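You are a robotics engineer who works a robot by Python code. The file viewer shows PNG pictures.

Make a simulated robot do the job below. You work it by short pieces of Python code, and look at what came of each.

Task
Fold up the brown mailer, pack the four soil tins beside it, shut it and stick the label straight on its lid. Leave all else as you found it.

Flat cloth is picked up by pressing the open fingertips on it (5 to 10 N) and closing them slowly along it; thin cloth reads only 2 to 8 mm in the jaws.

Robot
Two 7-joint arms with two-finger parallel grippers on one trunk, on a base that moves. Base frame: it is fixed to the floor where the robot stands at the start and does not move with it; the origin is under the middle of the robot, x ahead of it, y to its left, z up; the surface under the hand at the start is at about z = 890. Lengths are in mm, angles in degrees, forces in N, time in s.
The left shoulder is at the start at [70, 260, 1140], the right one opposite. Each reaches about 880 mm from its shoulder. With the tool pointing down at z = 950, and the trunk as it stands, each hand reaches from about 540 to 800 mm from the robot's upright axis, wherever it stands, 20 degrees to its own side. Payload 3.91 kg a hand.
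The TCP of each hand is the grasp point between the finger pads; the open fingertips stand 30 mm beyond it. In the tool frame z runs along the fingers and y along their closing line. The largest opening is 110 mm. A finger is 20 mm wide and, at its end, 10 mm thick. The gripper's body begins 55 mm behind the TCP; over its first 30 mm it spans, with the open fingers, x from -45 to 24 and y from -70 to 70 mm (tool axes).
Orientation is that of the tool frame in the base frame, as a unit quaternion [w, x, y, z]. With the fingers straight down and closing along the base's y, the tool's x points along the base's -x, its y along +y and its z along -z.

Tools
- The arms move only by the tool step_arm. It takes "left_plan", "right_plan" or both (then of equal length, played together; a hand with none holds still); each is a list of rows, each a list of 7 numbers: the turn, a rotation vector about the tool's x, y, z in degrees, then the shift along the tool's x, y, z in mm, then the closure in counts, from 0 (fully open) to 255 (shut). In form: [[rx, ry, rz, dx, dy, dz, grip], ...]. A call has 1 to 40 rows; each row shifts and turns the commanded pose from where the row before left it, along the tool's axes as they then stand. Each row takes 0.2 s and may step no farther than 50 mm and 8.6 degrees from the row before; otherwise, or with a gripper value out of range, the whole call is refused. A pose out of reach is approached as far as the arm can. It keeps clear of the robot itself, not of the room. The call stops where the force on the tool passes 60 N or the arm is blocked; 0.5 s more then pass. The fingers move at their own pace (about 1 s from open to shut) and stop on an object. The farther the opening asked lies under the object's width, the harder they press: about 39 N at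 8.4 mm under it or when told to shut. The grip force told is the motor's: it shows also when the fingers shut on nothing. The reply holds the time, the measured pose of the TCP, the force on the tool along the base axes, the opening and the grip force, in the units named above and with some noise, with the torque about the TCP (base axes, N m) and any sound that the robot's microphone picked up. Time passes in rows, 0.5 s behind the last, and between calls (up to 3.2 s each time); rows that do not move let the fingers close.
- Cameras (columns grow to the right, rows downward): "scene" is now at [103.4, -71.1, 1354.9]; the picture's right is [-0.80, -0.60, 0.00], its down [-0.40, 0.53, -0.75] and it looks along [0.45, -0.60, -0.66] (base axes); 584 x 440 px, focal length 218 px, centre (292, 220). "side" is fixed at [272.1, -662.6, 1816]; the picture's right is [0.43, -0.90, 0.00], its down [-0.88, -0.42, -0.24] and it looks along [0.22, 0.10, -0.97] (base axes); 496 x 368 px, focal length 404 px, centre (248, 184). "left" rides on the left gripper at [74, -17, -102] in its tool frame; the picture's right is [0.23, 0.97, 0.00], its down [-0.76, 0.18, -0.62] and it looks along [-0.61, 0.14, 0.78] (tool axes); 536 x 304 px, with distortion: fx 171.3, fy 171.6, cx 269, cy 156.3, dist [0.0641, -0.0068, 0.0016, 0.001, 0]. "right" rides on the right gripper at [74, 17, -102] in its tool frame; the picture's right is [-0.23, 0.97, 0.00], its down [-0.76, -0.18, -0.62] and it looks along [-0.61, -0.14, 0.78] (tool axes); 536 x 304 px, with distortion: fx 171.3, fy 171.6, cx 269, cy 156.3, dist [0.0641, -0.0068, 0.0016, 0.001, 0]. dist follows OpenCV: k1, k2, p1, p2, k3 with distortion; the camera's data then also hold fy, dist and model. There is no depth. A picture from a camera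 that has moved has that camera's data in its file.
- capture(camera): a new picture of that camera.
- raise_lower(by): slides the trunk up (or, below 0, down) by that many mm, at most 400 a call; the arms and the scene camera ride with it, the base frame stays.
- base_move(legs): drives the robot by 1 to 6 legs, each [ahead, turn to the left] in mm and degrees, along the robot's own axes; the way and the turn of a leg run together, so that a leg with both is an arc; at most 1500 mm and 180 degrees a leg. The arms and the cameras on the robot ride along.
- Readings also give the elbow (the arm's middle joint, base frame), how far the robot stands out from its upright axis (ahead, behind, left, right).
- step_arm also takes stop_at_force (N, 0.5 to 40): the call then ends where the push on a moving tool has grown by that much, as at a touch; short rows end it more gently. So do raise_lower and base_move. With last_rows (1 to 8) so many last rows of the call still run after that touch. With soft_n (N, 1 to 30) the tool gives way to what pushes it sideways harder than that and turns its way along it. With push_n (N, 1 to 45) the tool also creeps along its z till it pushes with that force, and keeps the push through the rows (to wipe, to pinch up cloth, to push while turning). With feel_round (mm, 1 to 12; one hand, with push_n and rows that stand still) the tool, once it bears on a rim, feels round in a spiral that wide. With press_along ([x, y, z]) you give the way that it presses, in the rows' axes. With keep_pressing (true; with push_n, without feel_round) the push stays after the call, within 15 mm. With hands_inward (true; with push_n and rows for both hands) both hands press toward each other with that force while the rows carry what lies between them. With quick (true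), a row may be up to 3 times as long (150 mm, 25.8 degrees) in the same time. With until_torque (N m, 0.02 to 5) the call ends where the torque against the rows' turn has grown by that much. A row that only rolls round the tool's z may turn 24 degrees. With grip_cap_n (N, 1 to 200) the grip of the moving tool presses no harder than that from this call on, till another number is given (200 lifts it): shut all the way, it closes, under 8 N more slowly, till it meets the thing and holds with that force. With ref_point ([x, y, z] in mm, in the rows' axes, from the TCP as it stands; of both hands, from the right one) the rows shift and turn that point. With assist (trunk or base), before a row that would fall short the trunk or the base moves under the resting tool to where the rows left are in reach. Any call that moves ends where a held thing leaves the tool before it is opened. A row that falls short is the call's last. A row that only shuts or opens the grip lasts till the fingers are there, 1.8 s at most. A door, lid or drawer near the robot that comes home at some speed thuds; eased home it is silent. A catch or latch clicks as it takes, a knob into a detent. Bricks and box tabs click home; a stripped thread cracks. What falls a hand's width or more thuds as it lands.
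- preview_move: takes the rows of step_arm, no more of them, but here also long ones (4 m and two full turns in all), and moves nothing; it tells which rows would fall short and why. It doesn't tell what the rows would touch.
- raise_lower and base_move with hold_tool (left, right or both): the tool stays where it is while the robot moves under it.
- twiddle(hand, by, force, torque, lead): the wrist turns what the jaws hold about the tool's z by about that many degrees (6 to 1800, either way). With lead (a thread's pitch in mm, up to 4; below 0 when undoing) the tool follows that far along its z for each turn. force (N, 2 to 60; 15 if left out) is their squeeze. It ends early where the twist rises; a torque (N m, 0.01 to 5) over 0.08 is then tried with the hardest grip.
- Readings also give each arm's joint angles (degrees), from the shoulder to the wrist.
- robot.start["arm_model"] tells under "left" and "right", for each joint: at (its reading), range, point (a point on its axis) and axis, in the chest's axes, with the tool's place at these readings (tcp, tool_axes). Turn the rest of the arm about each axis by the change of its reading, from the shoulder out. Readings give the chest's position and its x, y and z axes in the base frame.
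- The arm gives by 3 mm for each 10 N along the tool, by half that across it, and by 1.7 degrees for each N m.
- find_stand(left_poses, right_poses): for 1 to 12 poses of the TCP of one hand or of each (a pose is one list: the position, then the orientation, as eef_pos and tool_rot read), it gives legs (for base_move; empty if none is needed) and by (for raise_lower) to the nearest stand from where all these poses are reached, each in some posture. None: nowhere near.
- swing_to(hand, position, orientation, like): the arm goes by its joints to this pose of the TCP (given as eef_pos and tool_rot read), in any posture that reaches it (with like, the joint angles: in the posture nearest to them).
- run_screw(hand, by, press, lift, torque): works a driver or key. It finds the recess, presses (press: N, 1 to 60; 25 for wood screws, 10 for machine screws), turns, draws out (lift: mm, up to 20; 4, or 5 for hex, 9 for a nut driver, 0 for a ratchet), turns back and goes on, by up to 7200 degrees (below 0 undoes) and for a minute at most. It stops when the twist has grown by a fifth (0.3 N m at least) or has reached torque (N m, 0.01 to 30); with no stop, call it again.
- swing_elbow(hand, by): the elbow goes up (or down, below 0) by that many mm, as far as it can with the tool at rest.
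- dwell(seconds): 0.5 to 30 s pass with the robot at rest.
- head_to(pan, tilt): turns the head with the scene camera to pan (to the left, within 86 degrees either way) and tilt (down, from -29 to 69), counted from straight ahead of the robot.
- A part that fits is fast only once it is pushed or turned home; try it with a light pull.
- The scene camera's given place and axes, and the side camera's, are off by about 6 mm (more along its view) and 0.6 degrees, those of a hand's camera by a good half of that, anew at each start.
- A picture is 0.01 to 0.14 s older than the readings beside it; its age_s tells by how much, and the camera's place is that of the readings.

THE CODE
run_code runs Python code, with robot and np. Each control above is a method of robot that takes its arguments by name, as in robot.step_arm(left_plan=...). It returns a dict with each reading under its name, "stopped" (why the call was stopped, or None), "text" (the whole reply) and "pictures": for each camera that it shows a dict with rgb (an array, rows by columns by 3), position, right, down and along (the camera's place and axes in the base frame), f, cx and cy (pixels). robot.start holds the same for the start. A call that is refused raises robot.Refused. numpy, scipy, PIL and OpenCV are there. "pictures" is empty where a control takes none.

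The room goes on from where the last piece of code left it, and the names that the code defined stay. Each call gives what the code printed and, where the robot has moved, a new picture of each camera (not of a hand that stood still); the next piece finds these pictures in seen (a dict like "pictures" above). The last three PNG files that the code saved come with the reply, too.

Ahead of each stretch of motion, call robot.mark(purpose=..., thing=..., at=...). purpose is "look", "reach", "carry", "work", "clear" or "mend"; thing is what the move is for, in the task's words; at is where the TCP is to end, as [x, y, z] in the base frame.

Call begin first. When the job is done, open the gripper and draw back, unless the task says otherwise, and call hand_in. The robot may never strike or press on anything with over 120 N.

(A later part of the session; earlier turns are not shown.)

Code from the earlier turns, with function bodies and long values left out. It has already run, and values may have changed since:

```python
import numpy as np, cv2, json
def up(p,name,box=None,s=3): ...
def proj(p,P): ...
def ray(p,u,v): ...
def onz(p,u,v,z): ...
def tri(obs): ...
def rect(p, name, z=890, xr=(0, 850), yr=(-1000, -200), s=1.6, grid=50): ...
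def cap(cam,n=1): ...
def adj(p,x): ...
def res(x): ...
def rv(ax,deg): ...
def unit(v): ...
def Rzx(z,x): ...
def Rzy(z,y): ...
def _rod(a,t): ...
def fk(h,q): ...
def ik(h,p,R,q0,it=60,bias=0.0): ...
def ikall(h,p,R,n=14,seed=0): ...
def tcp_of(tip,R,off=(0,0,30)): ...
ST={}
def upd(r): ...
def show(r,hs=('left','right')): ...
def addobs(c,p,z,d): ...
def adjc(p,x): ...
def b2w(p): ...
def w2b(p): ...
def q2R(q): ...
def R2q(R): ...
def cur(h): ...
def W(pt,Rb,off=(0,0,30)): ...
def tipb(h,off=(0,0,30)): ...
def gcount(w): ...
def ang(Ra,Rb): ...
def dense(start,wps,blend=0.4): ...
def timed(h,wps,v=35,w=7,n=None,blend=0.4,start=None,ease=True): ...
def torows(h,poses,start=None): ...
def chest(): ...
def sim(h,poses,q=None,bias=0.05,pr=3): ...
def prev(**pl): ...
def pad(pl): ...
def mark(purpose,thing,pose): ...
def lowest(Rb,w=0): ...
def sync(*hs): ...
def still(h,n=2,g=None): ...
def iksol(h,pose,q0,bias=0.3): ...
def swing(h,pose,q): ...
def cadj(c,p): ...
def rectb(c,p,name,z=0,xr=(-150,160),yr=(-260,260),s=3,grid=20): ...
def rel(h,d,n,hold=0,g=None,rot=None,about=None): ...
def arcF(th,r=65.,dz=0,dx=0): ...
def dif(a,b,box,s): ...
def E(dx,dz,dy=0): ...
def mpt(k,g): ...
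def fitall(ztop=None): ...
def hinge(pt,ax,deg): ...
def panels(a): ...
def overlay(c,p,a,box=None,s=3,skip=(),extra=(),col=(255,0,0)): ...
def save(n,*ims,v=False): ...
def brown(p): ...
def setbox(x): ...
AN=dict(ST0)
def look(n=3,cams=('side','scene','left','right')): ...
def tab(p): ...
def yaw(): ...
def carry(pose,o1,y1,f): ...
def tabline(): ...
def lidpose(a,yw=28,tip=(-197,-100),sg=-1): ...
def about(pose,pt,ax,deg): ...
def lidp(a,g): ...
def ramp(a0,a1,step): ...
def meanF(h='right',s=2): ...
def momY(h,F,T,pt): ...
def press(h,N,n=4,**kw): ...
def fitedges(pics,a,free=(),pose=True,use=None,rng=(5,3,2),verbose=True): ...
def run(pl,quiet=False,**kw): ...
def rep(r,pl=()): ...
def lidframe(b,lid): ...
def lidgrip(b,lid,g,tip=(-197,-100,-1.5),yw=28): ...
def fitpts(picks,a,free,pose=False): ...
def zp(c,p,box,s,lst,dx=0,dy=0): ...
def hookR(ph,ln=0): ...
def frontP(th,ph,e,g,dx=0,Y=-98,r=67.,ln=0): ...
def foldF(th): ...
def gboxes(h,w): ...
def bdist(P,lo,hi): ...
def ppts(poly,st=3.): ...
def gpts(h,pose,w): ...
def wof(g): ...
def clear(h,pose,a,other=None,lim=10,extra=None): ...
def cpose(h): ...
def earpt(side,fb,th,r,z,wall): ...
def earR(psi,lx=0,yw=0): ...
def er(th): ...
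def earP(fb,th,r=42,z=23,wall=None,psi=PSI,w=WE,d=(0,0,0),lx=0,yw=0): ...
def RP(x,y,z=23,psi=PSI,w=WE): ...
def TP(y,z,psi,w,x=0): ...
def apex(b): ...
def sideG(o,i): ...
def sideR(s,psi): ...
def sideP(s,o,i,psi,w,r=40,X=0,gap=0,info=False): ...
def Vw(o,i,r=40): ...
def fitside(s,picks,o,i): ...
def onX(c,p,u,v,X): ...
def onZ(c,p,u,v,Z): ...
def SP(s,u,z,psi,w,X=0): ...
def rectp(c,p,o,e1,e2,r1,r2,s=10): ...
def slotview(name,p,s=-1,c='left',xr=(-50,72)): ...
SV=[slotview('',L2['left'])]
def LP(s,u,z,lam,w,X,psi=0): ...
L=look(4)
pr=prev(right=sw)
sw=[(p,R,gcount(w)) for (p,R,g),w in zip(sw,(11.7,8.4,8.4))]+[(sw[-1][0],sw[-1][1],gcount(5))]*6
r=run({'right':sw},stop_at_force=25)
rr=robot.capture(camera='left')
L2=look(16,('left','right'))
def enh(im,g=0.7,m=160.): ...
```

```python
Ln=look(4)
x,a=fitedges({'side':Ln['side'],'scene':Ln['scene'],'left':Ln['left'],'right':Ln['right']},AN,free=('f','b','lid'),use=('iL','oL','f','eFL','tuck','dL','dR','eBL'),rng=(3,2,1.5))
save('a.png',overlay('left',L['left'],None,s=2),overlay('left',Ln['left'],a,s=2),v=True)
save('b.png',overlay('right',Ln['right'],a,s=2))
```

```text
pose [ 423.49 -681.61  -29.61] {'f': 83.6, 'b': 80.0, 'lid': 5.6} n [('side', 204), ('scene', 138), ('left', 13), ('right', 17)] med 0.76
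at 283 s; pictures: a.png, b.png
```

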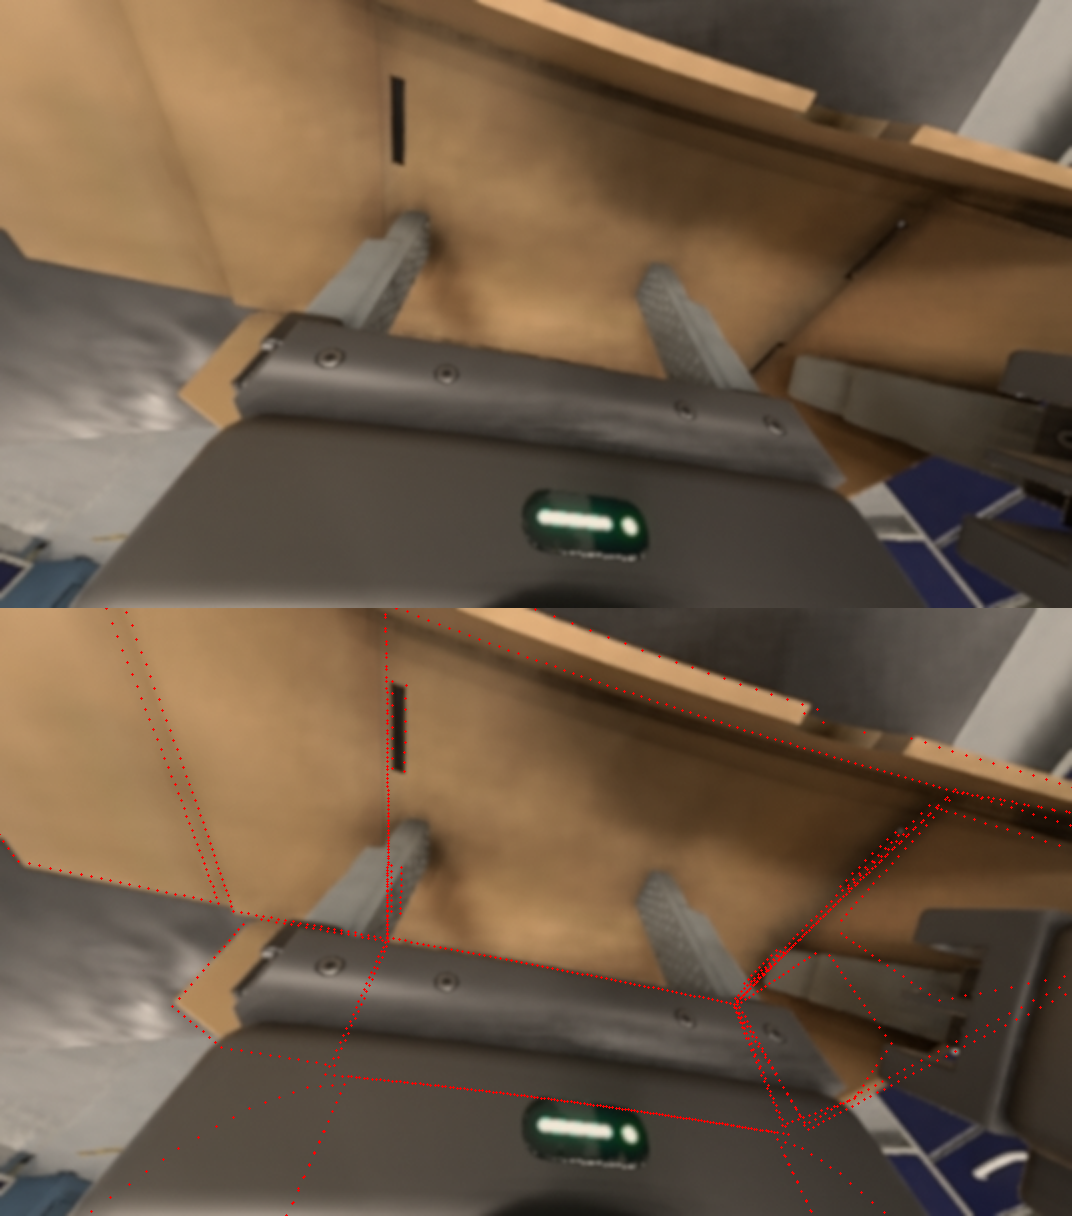

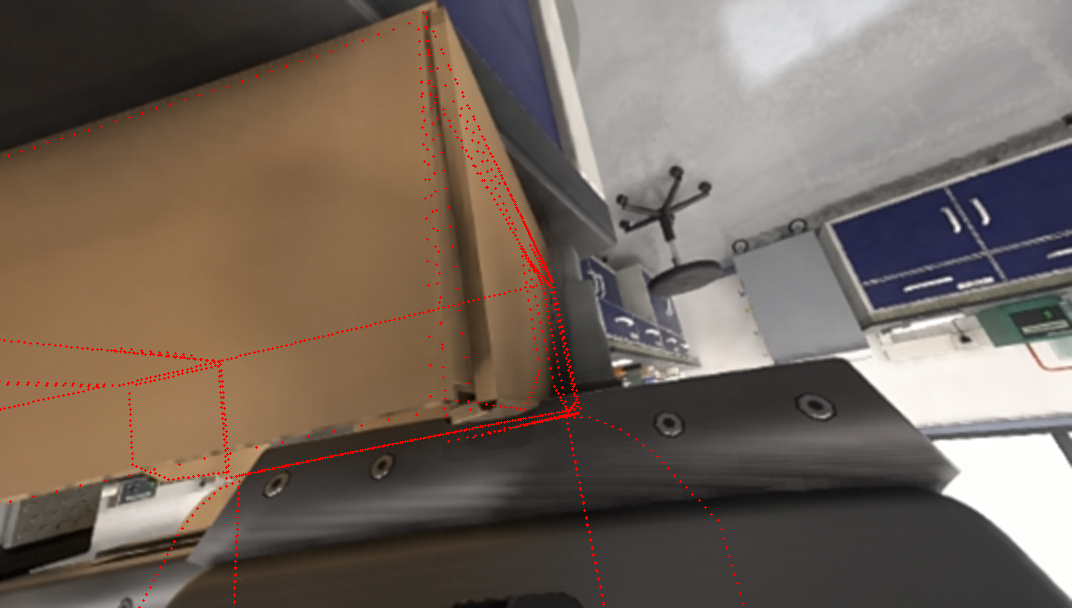

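```python
p,R=cur('right');tgt=(p+[0,0,0.8],R,gcount(5))
un=timed('right',[tgt],n=5,ease=False)
un+=[un[-1]]+[(tgt[0],tgt[1],gcount(w)) for w in(9,12,16,16,16)]
r=run({'right':un})
L2=look(8,('left','right'));SV.append(slotview('',L2['left']));save('a.png',*SV[-2:],v=True)
up(L2['right'],'b.png',(170,20,400,230),4)
```

```text
t=285.1 stop=None []
  left tip [-5.7 38.4  1.6] F [-0.3 -0.6 17.3] T [0.06 0.04 0.19] w 99.4 g 0.1 q [  93   -5 -116   86  -64    4    3] elb [-41. 247. 394.] 
  right tip [ -25.9 -108.3   13.7] F [0.1 1.8 3.2] T [-0.01 -0.22  0.13] w 15.9 g 0.1 q [  93    5 -131   70  -70   48  -29] elb [ -32. -222.  392.]  err [ 0.5 -2.1  1.9] 0.3deg
at 285 s; pictures: scene, right, side, a.png, b.png
```

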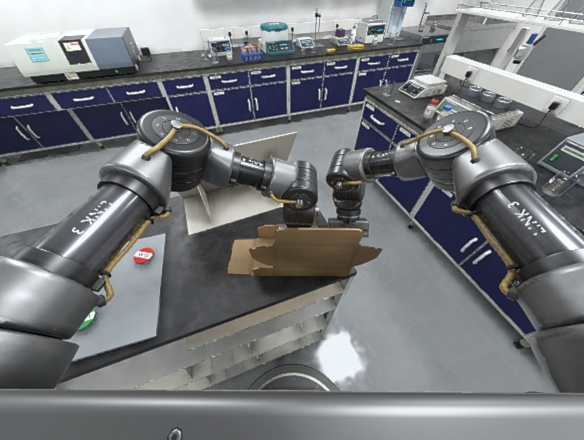

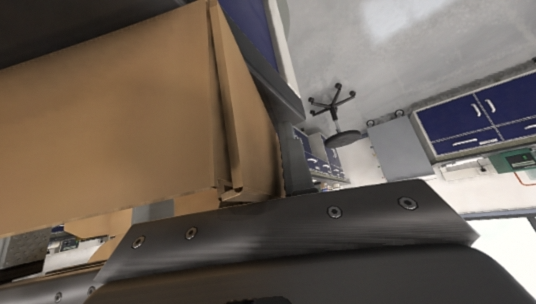

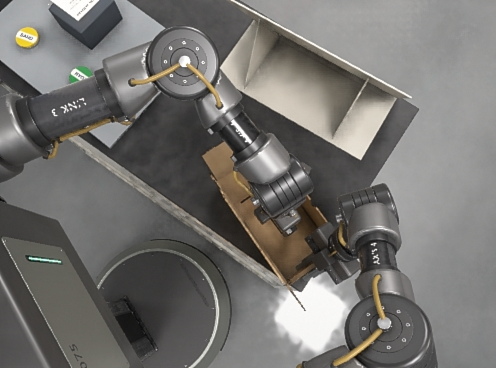

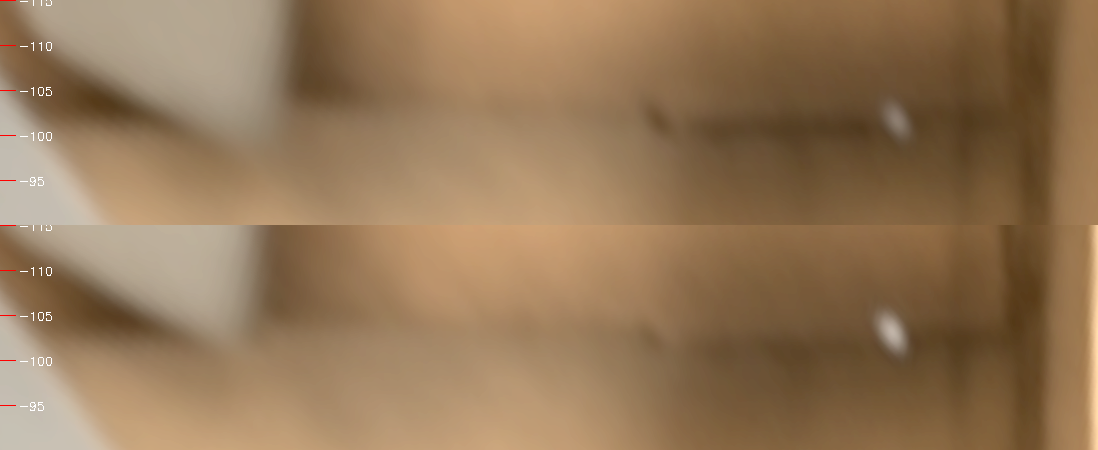

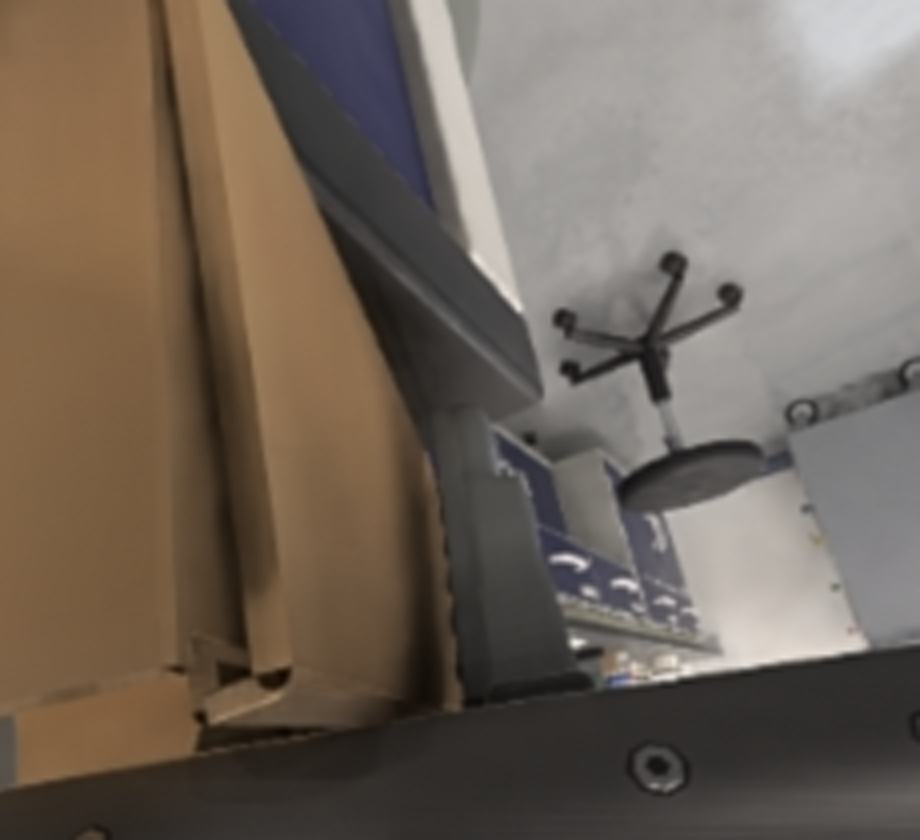

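```python
r=run({'right':rel('right',(0,1.5,5),3,hold=3,g=gcount(24))})
L2=look(8,('left','right'));SV.append(slotview('',L2['left']));save('a.png',*SV[-2:],v=True)
up(L2['right'],'b.png',(170,20,400,230),4)
up(enh(L2['left']['rgb'][85:195,366:476]),'c.png',None,9)
```

```text
t=286.4 stop=None []
  left tip [-5.6 38.3  1.6] F [-0.9  1.  19.1] T [0.07 0.04 0.17] w 99.4 g 0.1 q [  93   -5 -116   86  -64    4    3] elb [-42. 247. 398.] 
  right tip [ -26.5 -107.1   16.8] F [ 0.2  0.  -0.2] T [-0.    0.02 -0.01] w 23.8 g 0.0 q [  93    5 -131   71  -70   48  -28] elb [ -32. -224.  397.]  err [ 0.  -2.2 -0.1] 0.1deg
at 286 s; pictures: scene, right, side, a.png, b.png, c.png
```

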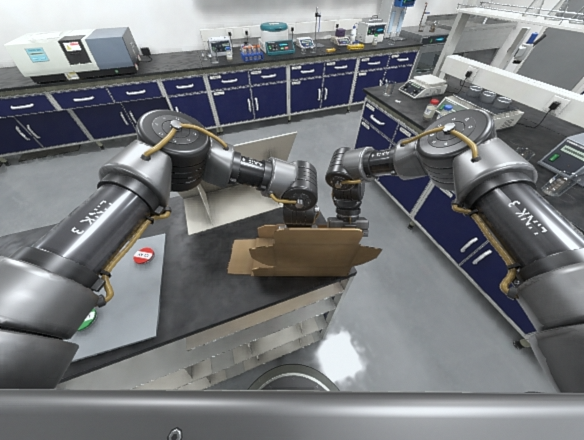

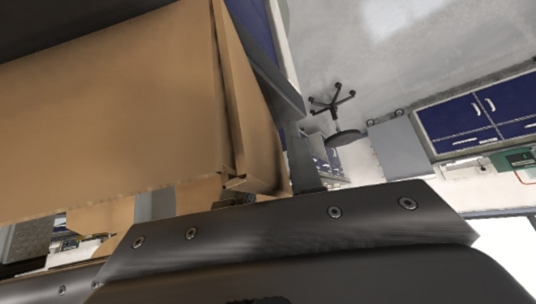

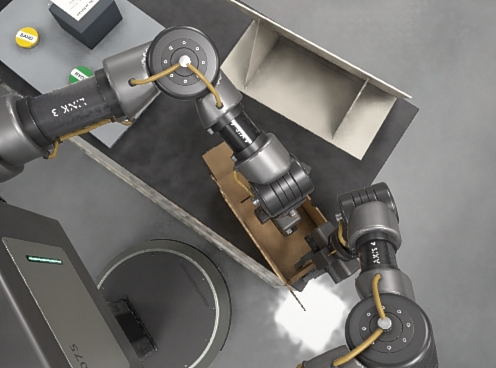

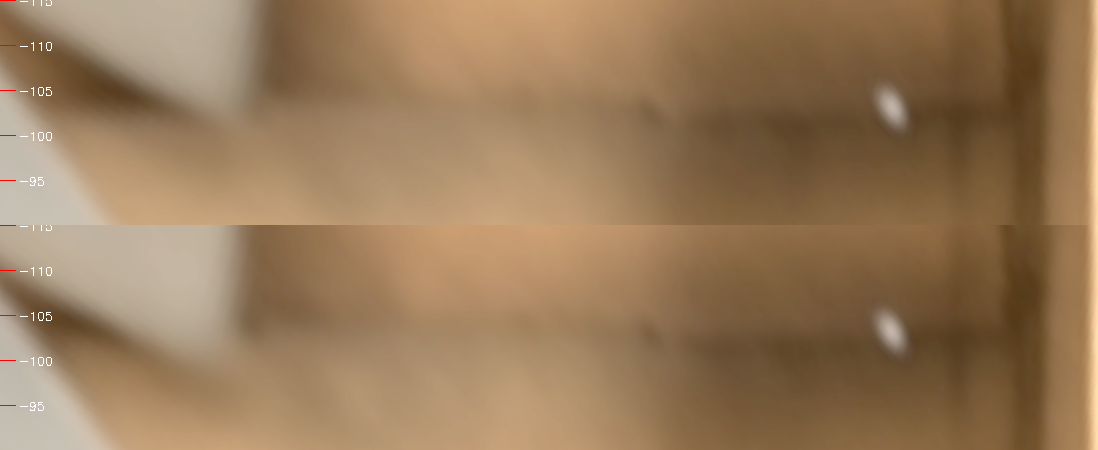

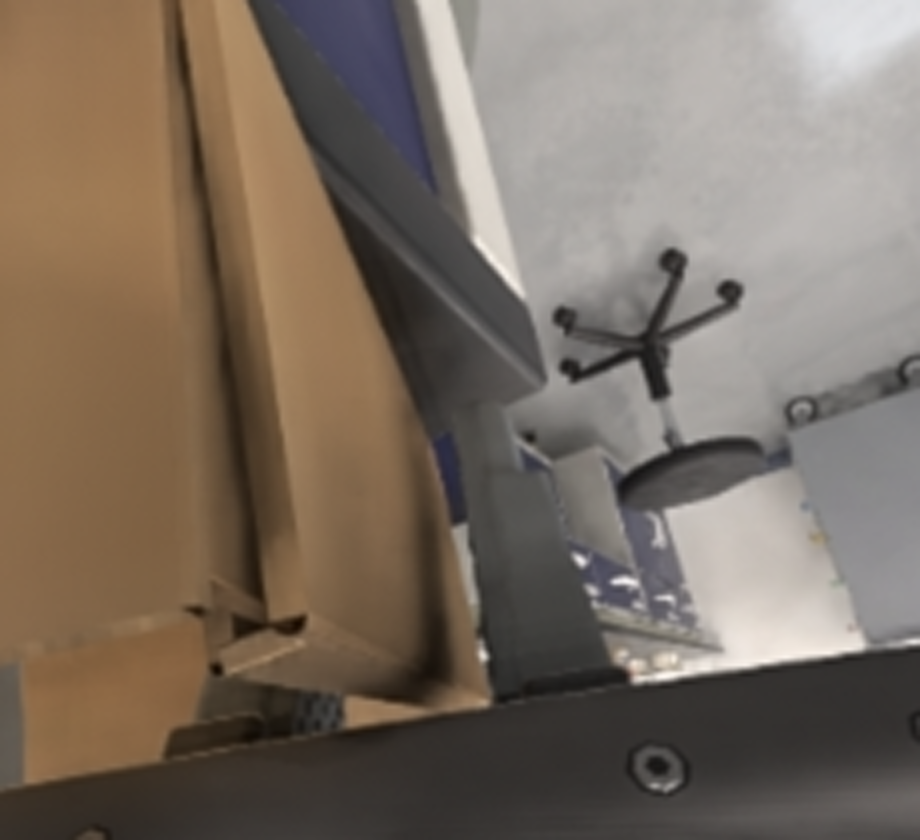

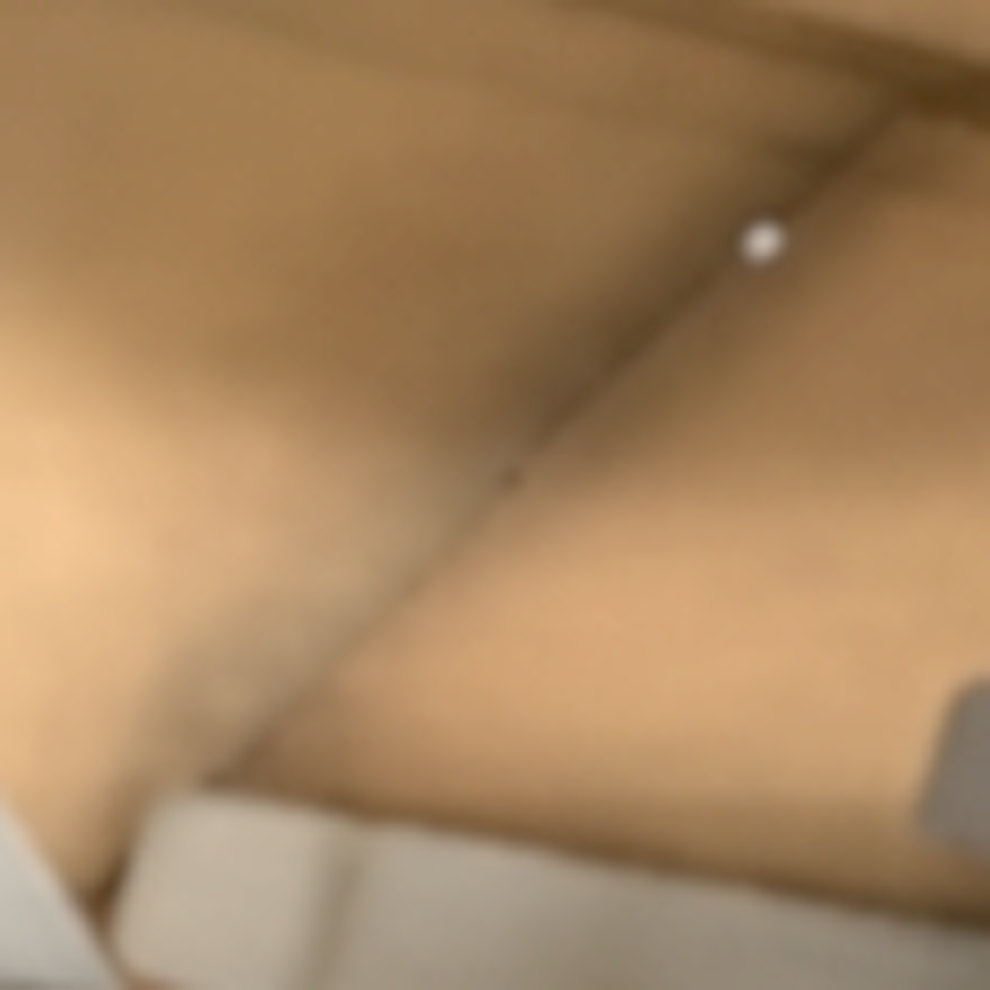

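```python
sync('right')
wp=[LP(-1,107.5,45,26,24,-16,0),LP(-1,108,80,4,24,-2,0),LP(-1,108,84,0,10,0,0),LP(-1,108,77,0,0,0,0)]
pp=timed('right',wp,v=16,w=6,blend=0.3);pp+=[pp[-1]]
for ps in pp[::2]:print(w2b(ps[0]+ps[1]@[0,0,30]).round(),round(wof(ps[2])),clear('right',ps,dict(AN,f=83,b=83),cpose('left'),6))
pr=prev(right=pp)
mark('reach','top of the right side wall',pp[-1])
r=run({'right':pp},grip_cap_n=20)
dn=[LP(-1,u,z,0,0,0,0) for u,z in[(108,74),(108,72),(108,70),(108,68),(107,66.5),(106,65),(105.3,63.5),(105,62),(105,60.5),(105,59),(105,57.5)]]
mark('work','top of the right side wall',LP(-1,105,70,0,0,0,0))
r=run({'right':dn+[dn[-1]]*4},stop_at_force=40)
L2=look(8,('left','right'));SV.append(slotview('',L2['left']));save('a.png',*SV[-2:],v=True)
up(L2['right'],'b.png',(170,20,400,230),4)
```

```text
[ -25. -107.   21.] 24 ['iR/f- 6']
[ -17. -107.   44.] 24 ['iR/f- 5']
[  -9. -108.   63.] 24 ['iR/f- 5']
[  -2. -108.   81.] 21 []
[   0. -108.   77.] 0 []
every row is in reach
t=288.8 stop=None []
  left tip [-5.6 38.3  1.6] F [-1.5  0.5 16.5] T [0.04 0.03 0.09] w 99.4 g 0.0 q [  93   -5 -116   86  -64    4    4] elb [-42. 248. 397.] 
  right tip [  -0.  -108.7   77.6] F [-0.2  0.3 -0.4] T [-0.02 -0.    0.  ] w 0.1 g 7.2 q [ 105   20 -119  109  -63    6   -2] elb [ -54. -311.  475.]  err [-0.1 -0.8  0.6] 0.2deg
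t=291.9 stop=None []
  left tip [-5.6 38.5  1.6] F [ 3.9 -0.  17.1] T [ 0.04 -0.03  0.08] w 99.4 g 0.0 q [  93   -5 -116   86  -64    4    3] elb [-42. 248. 397.] 
  right tip [ 1.000e-01 -1.061e+02  6.840e+01] F [-0.6 -7.1 25.4] T [-0.16  0.05  0.04] w 0.1 g 7.4 q [ 104   19 -119  108  -63    5   -2] elb [ -54. -311.  467.]  err [-0.  -1.1 10.9] 0.3deg
at 292 s; pictures: scene, right, side, a.png, b.png
```

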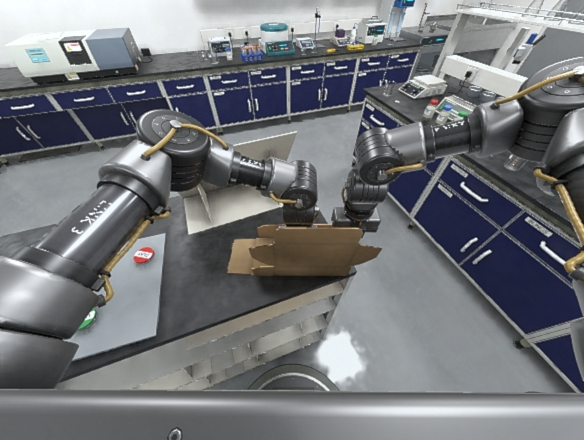

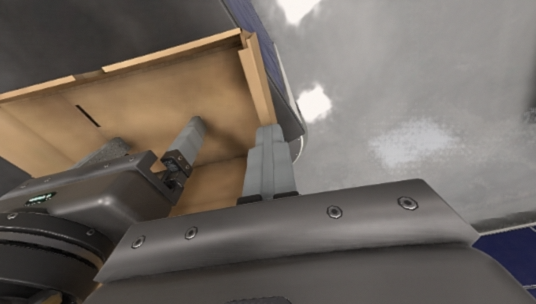

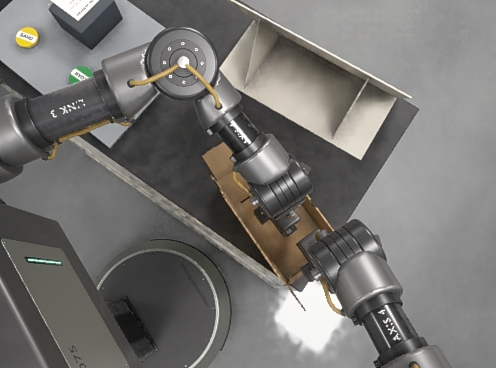

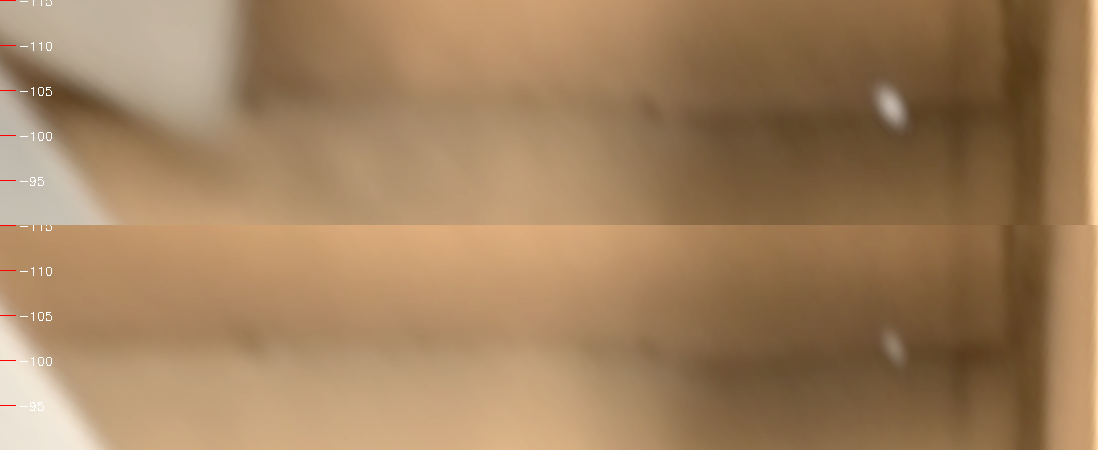

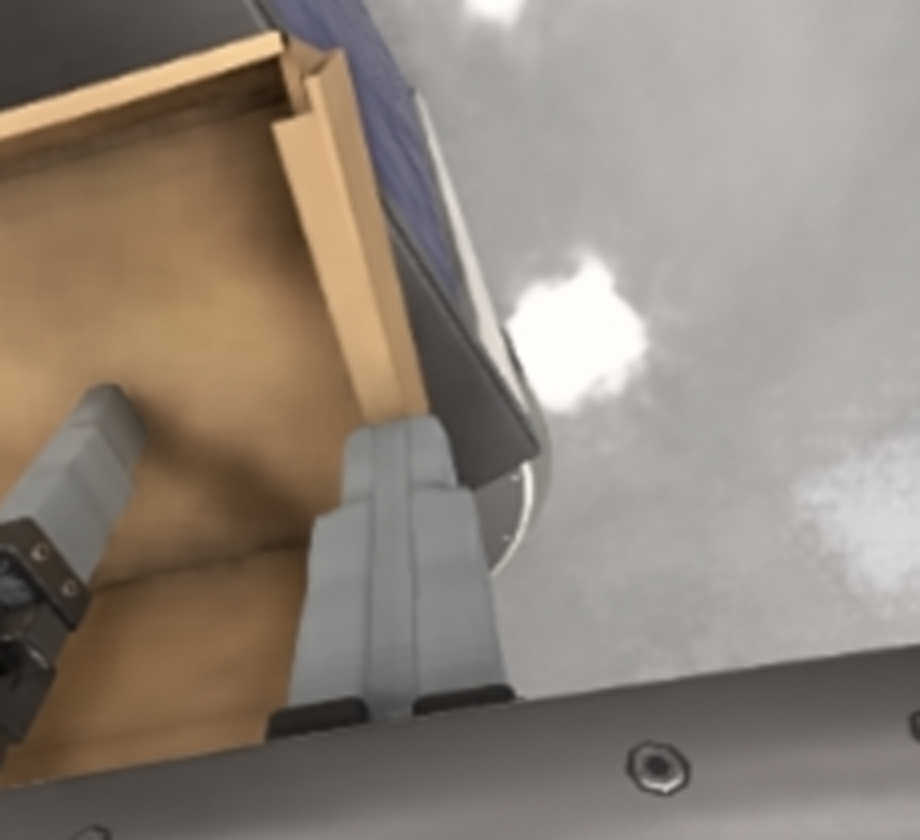

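```python
dn=rel('right',(0,0,-7),6,hold=5)
r=run({'right':dn},stop_at_force=22)
L2=look(8,('left','right'));SV.append(slotview('',L2['left']));save('a.png',*SV[-2:],v=True)
up(L2['right'],'b.png',(220,15,300,95),12)
up(enh(L2['left']['rgb'][85:195,366:476]),'c.png',None,9)
```

```text
t=294.3 stop=None []
  left tip [-5.7 38.5  1.6] F [ 5.  -1.2 16.4] T [ 0.06 -0.02  0.07] w 99.4 g 0.0 q [  93   -5 -116   86  -64    4    3] elb [-42. 247. 394.] 
  right tip [ 1.00e-01 -1.06e+02  6.80e+01] F [-1.4 -8.6 42.9] T [-0.26  0.15  0.05] w 0.1 g 6.8 q [ 104   19 -119  108  -63    5   -2] elb [ -50. -311.  465.]  err [-0.1 -0.9 17.5] 0.5deg
at 294 s; pictures: scene, side, a.png, b.png, c.png
```

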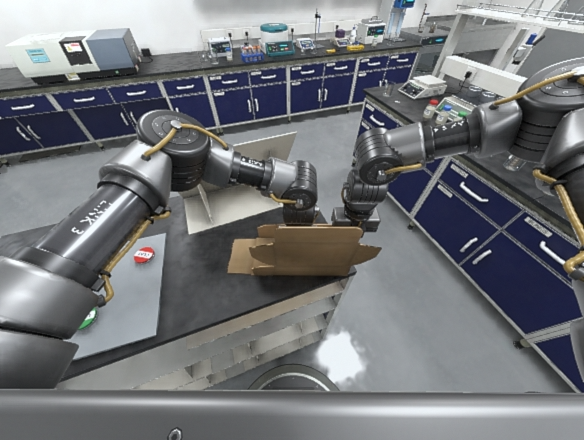

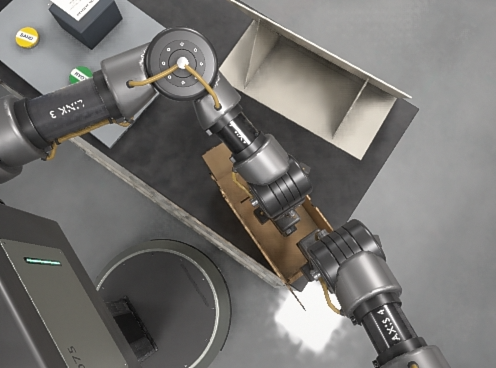

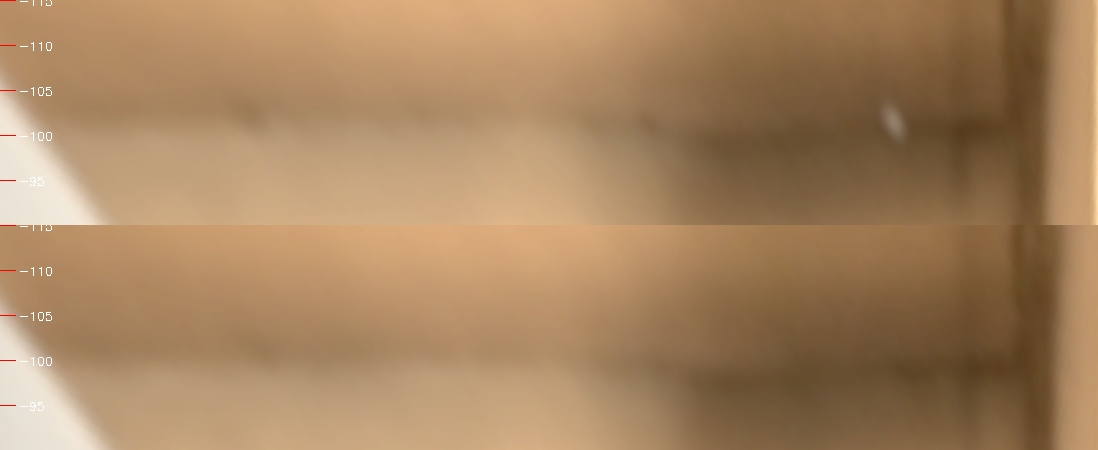

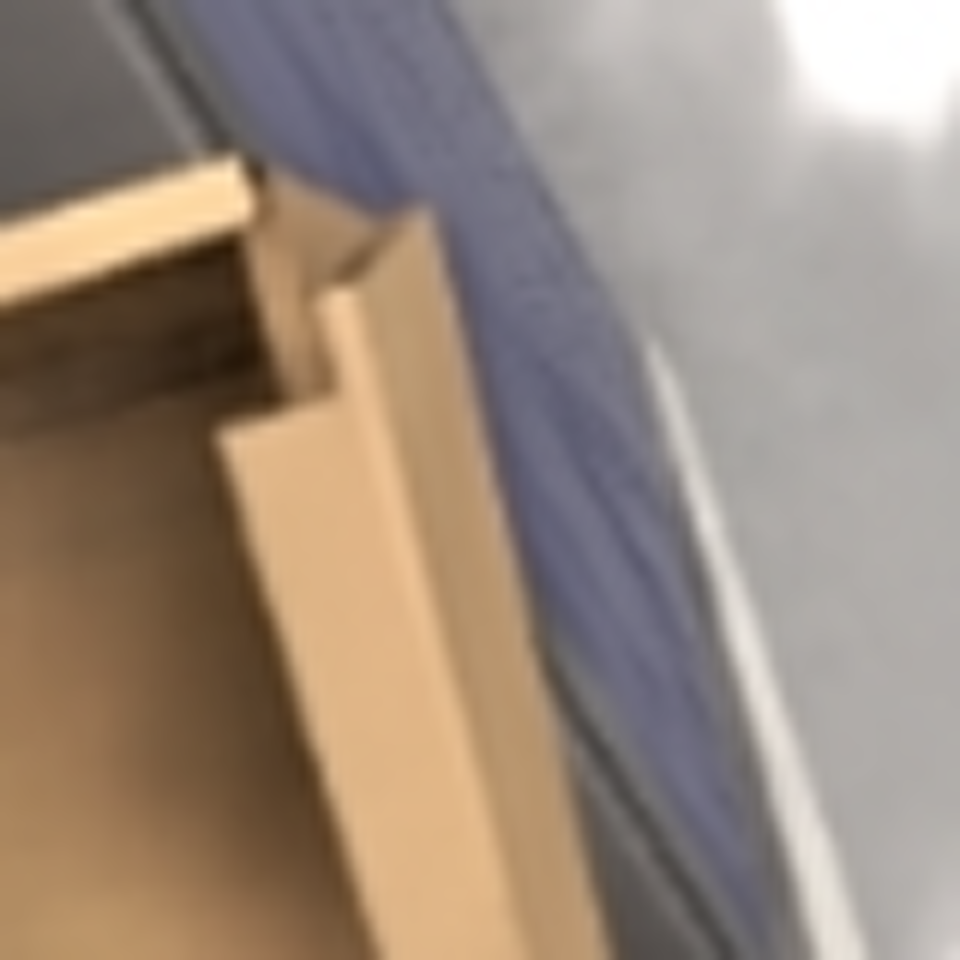

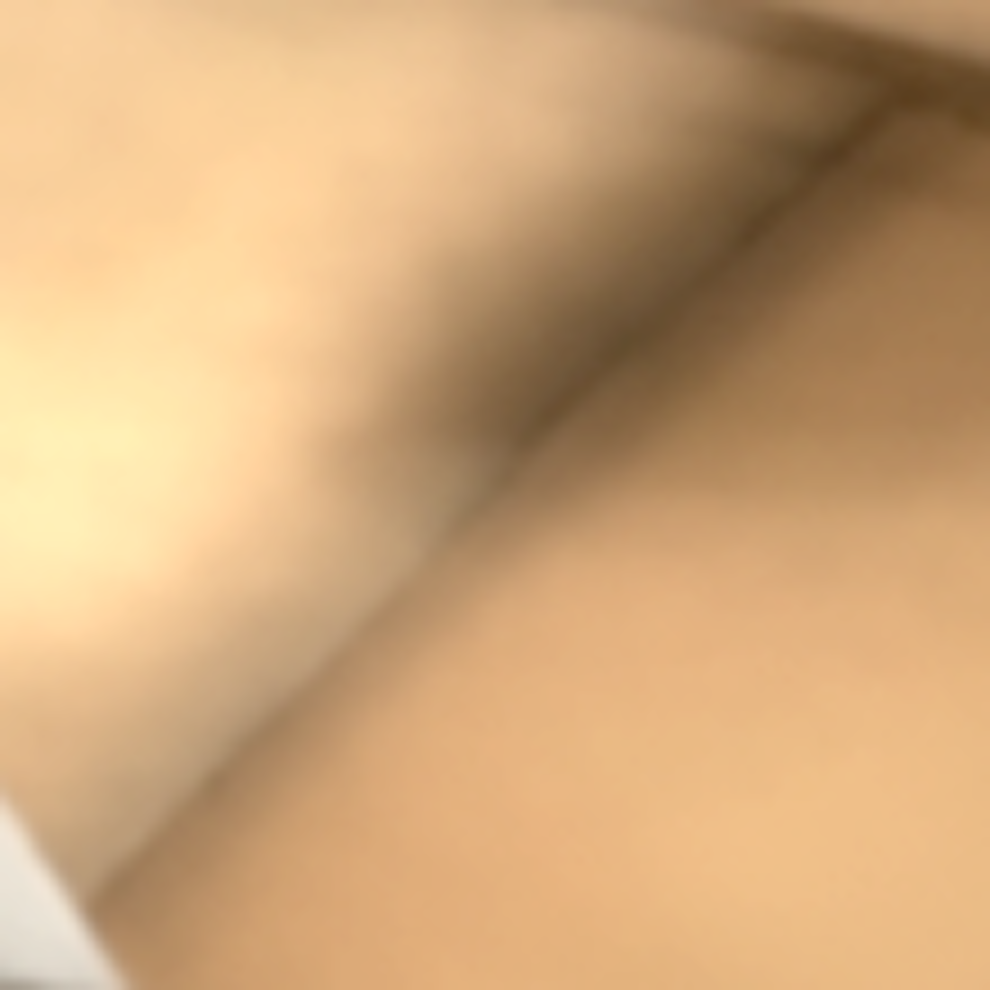

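```python
LOG=[]
_upd=upd
def upd(r):
    LOG.append(r.get('text',''));return _upd(r)
pp=[LP(-1,105.3,z,0,0,0,0) for z in(54,59,64,69,74)]
wp=[LP(-1,106,80,0,26,0,0),LP(-1,106,62,3,28,0,0),LP(-1,105.5,18,20,28,-18,-1)]
pp+=timed('right',wp,v=12,w=5,blend=0.3,start=pp[-1])
pr=prev(right=pp)
mark('reach','right side wall of the brown mailer',pp[-1])
r=run({'right':pp})
L2=look(8,('left','right'));SV.append(slotview('',L2['left']))
mark('work','right side wall of the brown mailer',pp[-1])
r=run({'right':[LP(-1,105.5,18,20,w,-18,-1) for w in(20,15,11,8,8,8,8)]},grip_cap_n=30,stop_at_force=15)
L2=look(8,('left','right'));SV.append(slotview('',L2['left']));save('a.png',*SV[-3:],v=True)
up(L2['right'],'b.png',(170,20,400,230),4)
```

```text
every row is in reach
t=297.4 stop=None []
  left tip [-5.7 38.5  1.6] F [-0.9 -0.6 18.1] T [0.05 0.03 0.15] w 99.4 g 0.0 q [  93   -5 -116   86  -64    4    3] elb [-43. 243. 397.] 
  right tip [ -16.9 -104.6   17.6] F [-0.2  0.3 -0.3] T [ 0.01 -0.02 -0.01] w 27.5 g 0.1 q [  96   14 -122   89  -66   26  -16] elb [ -40. -275.  412.]  err [ 1.2  0.8 -0.5] 0.3deg
t=299.5 stop=None []
  left tip [-5.7 38.5  1.7] F [-3.1  0.1 16.7] T [0.   0.07 0.14] w 99.4 g 0.1 q [  93   -5 -116   86  -64    5    3] elb [-43. 243. 397.] 
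  right tip [ -18.9 -106.2   18.1] F [-0.5 -3.5  1.2] T [ 0.07 -0.08  0.  ] w 9.2 g 6.5 q [  96   14 -122   89  -66   26  -16] elb [ -42. -274.  417.]  err [-0.7 -0.9  0. ] 0.5deg
at 300 s; pictures: scene, right, side, a.png, b.png
```

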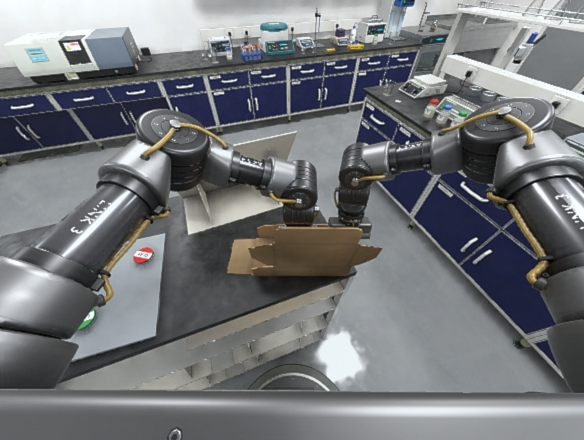

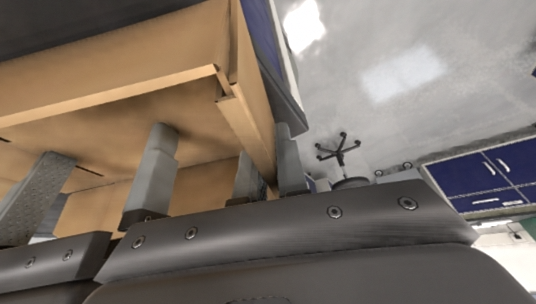

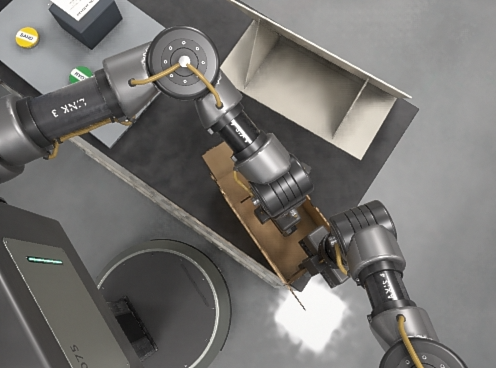

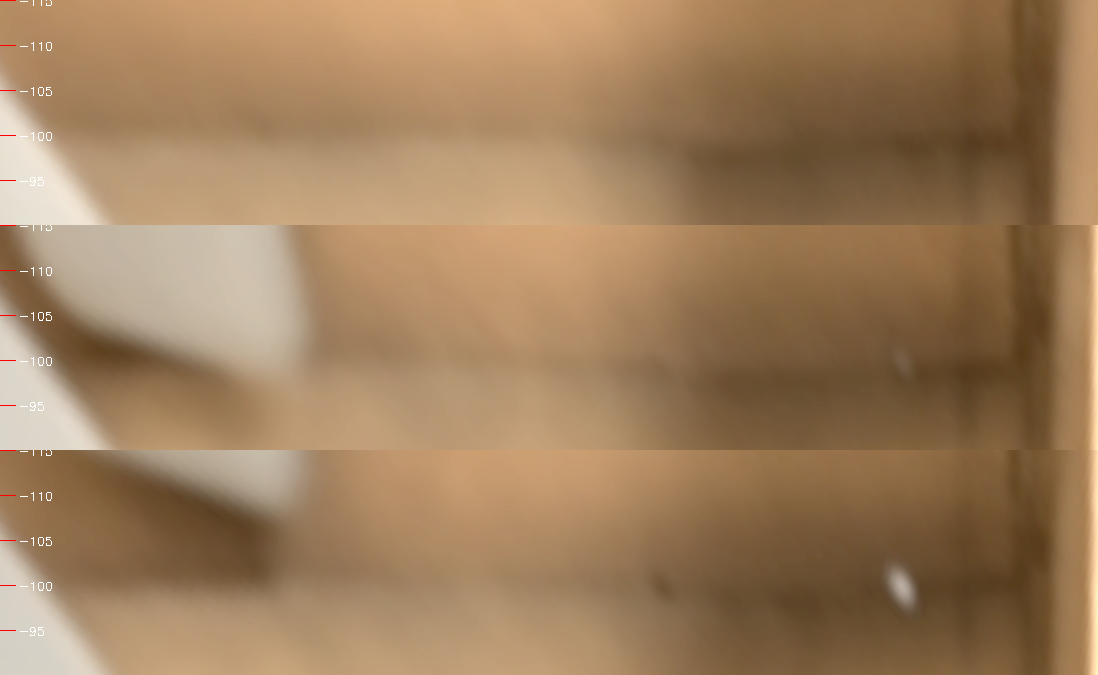

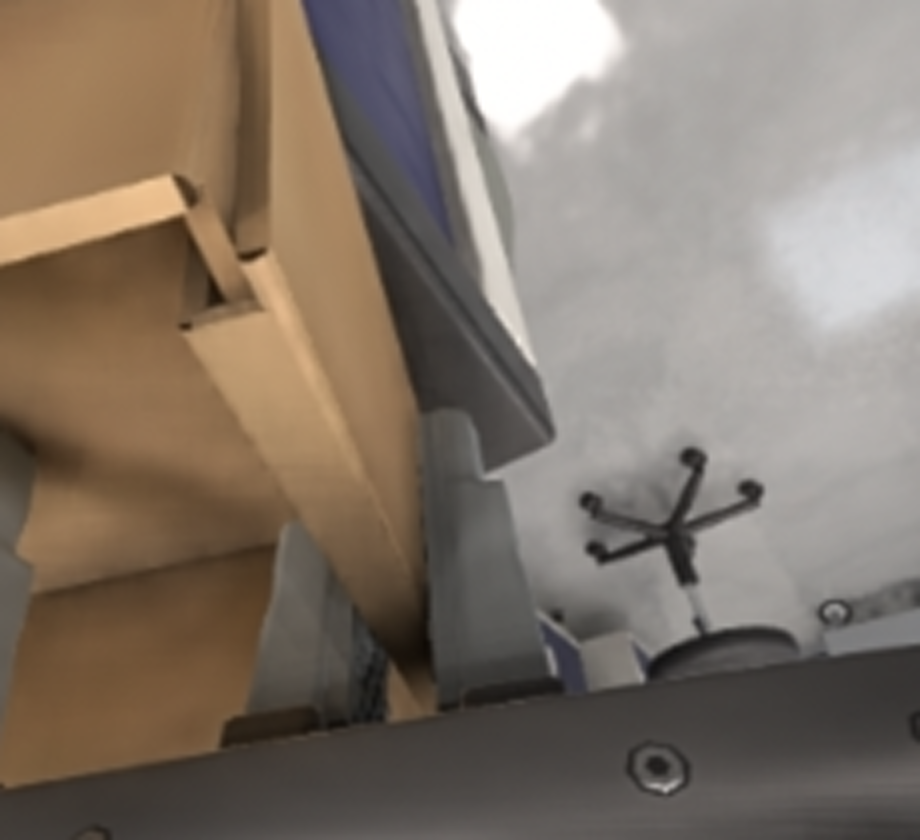

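```python
sw=rel('right',(0,-1,-1.5),5,hold=4,rot=((1,0,0),-4.5),about=(0,0,-24))
pr=prev(right=sw)
if 'every row' in pr['text']:
    r=run({'right':sw},stop_at_force=20)
    L2=look(8,('left','right'));SV.append(slotview('',L2['left']));save('a.png',*SV[-2:],v=True)
    up(L2['right'],'b.png',(190,40,290,130),9)
print(LOG[-1])
```

```text
every row is in reach
t=301.5 stop=None []
  left tip [-5.7 38.5  1.6] F [-1.7  0.6 16.9] T [0.07 0.04 0.14] w 99.4 g 0.0 q [  93   -5 -116   86  -64    5    3] elb [-43. 243. 397.] 
  right tip [ -19.  -107.7   17.9] F [0.6 0.4 3.2] T [ 0.73  0.09 -0.08] w 11.2 g 13.9 q [  96   12 -123   88  -68   26  -15] elb [ -37. -261.  416.]  err [-0.8  1.9  1.1] 1.8deg
t: 301.5
left_eef_pos: [437.7, -645.3, 923.7]
left_tool_rot: [0.0, 0.969, -0.246, -0.001]
left_ft_force: [-1.2, 1.4, 16.9]
left_mean force: [-2.13, 0.93, 16.03]
left_still pressing with: 17
left_wrist_torque: [0.08, 0.0, 0.14]
left_gripper_width: 99.4
left_gripper_force: 0.0
left_joint angles: [92.8, -5.1, -116.1, 86.2, -63.8, 4.6, 3.3]
left_elbow: [508.7, -449.7, 1289.3]
right_eef_pos: [362.3, -768.4, 938.0]
right_tool_rot: [-0.015, 0.948, -0.261, -0.179]
right_ft_force: [0.7, 0.1, 3.2]
right_mean force: [0.66, -0.02, 3.29]
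right_wrist_torque: [0.68, -0.29, -0.08]
right_gripper_width: 11.2
right_gripper_force: 13.9
right_joint angles: [96.1, 11.5, -123.0, 87.6, -67.5, 26.1, -15.3]
right_elbow: [259.2, -887.7, 1307.8]
right joints allow a turn about the tool's z of: [190.0, -160.0]
trunk travel left (down, up): [-796.0, 144.0]
robot x, y, heading: [26.7, -395.8, -30.0]
stands out: [610.0, 284.0, 323.0, 387.0]
chest position: [26.1, -396.8, 1283.7]
chest axes: [[0.8667, -0.4988, 0.0017], [0.4988, 0.8667, 0.0], [-0.0015, 0.0008, 1.0]]
head pan, tilt: [0.0, 49.9]
stops so far: 1, the hardest at 116 N
at 302 s; pictures: scene, right, side, a.png, b.png
```

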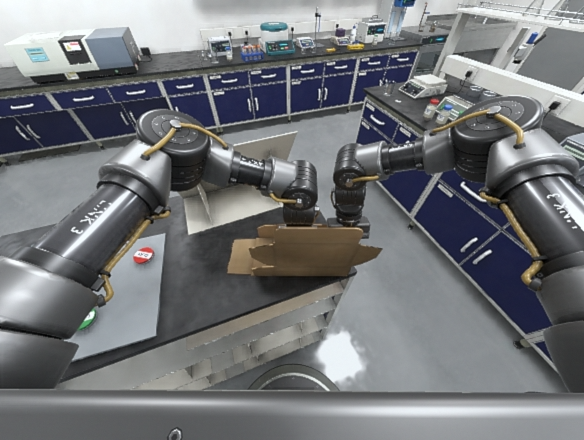

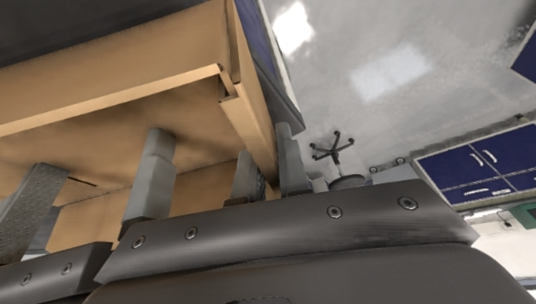

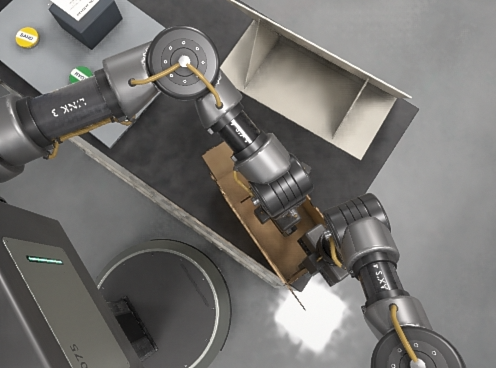

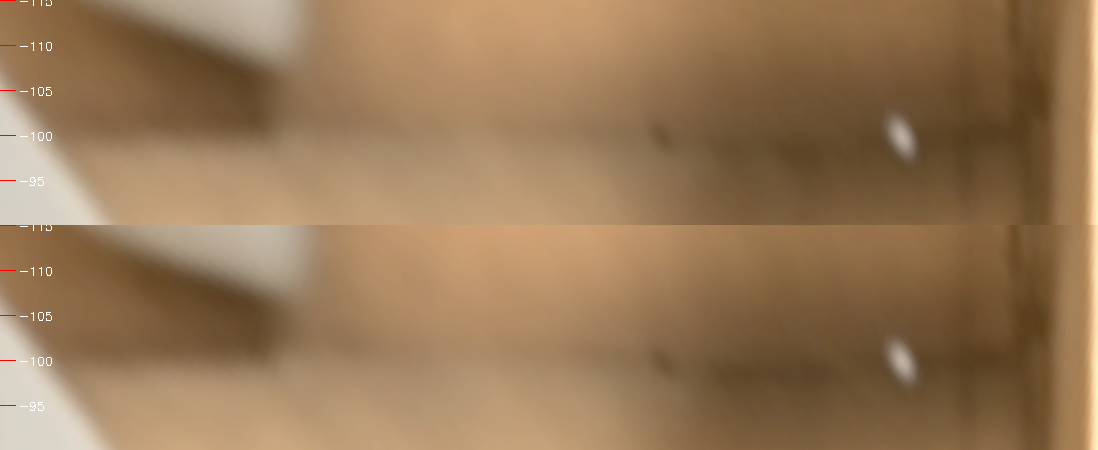

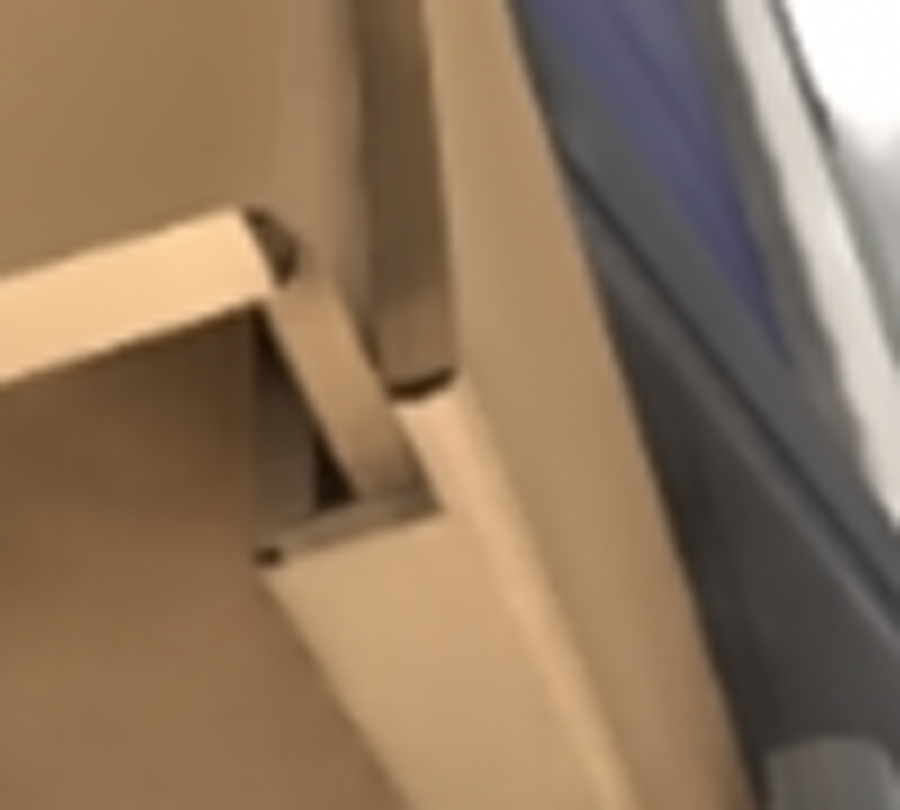

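```python
sw=rel('right',(0,0,-11),6,hold=3)
r=run({'right':sw},stop_at_force=28)
L2=look(12,('left','right'));SV.append(slotview('',L2['left']));save('a.png',*SV[-2:],v=True)
up(enh(L2['left']['rgb'][85:195,366:476]),'c.png',None,9)
```

```text
t=303.5 stop=None []
  left tip [-5.6 38.6  1.6] F [ 2.  -1.1 17.4] T [0.05 0.01 0.08] w 99.4 g 0.0 q [  93   -5 -116   86  -64    4    3] elb [-43. 243. 397.] 
  right tip [ -18.2 -108.2   13.9] F [-2.4 -0.6 18.7] T [ 0.78  0.03 -0.1 ] w 11.3 g 13.9 q [  96   12 -123   87  -67   26  -16] elb [ -37. -263.  416.]  err [-0.1  1.3  8.2] 1.9deg
at 304 s; pictures: scene, right, side, a.png, c.png
```

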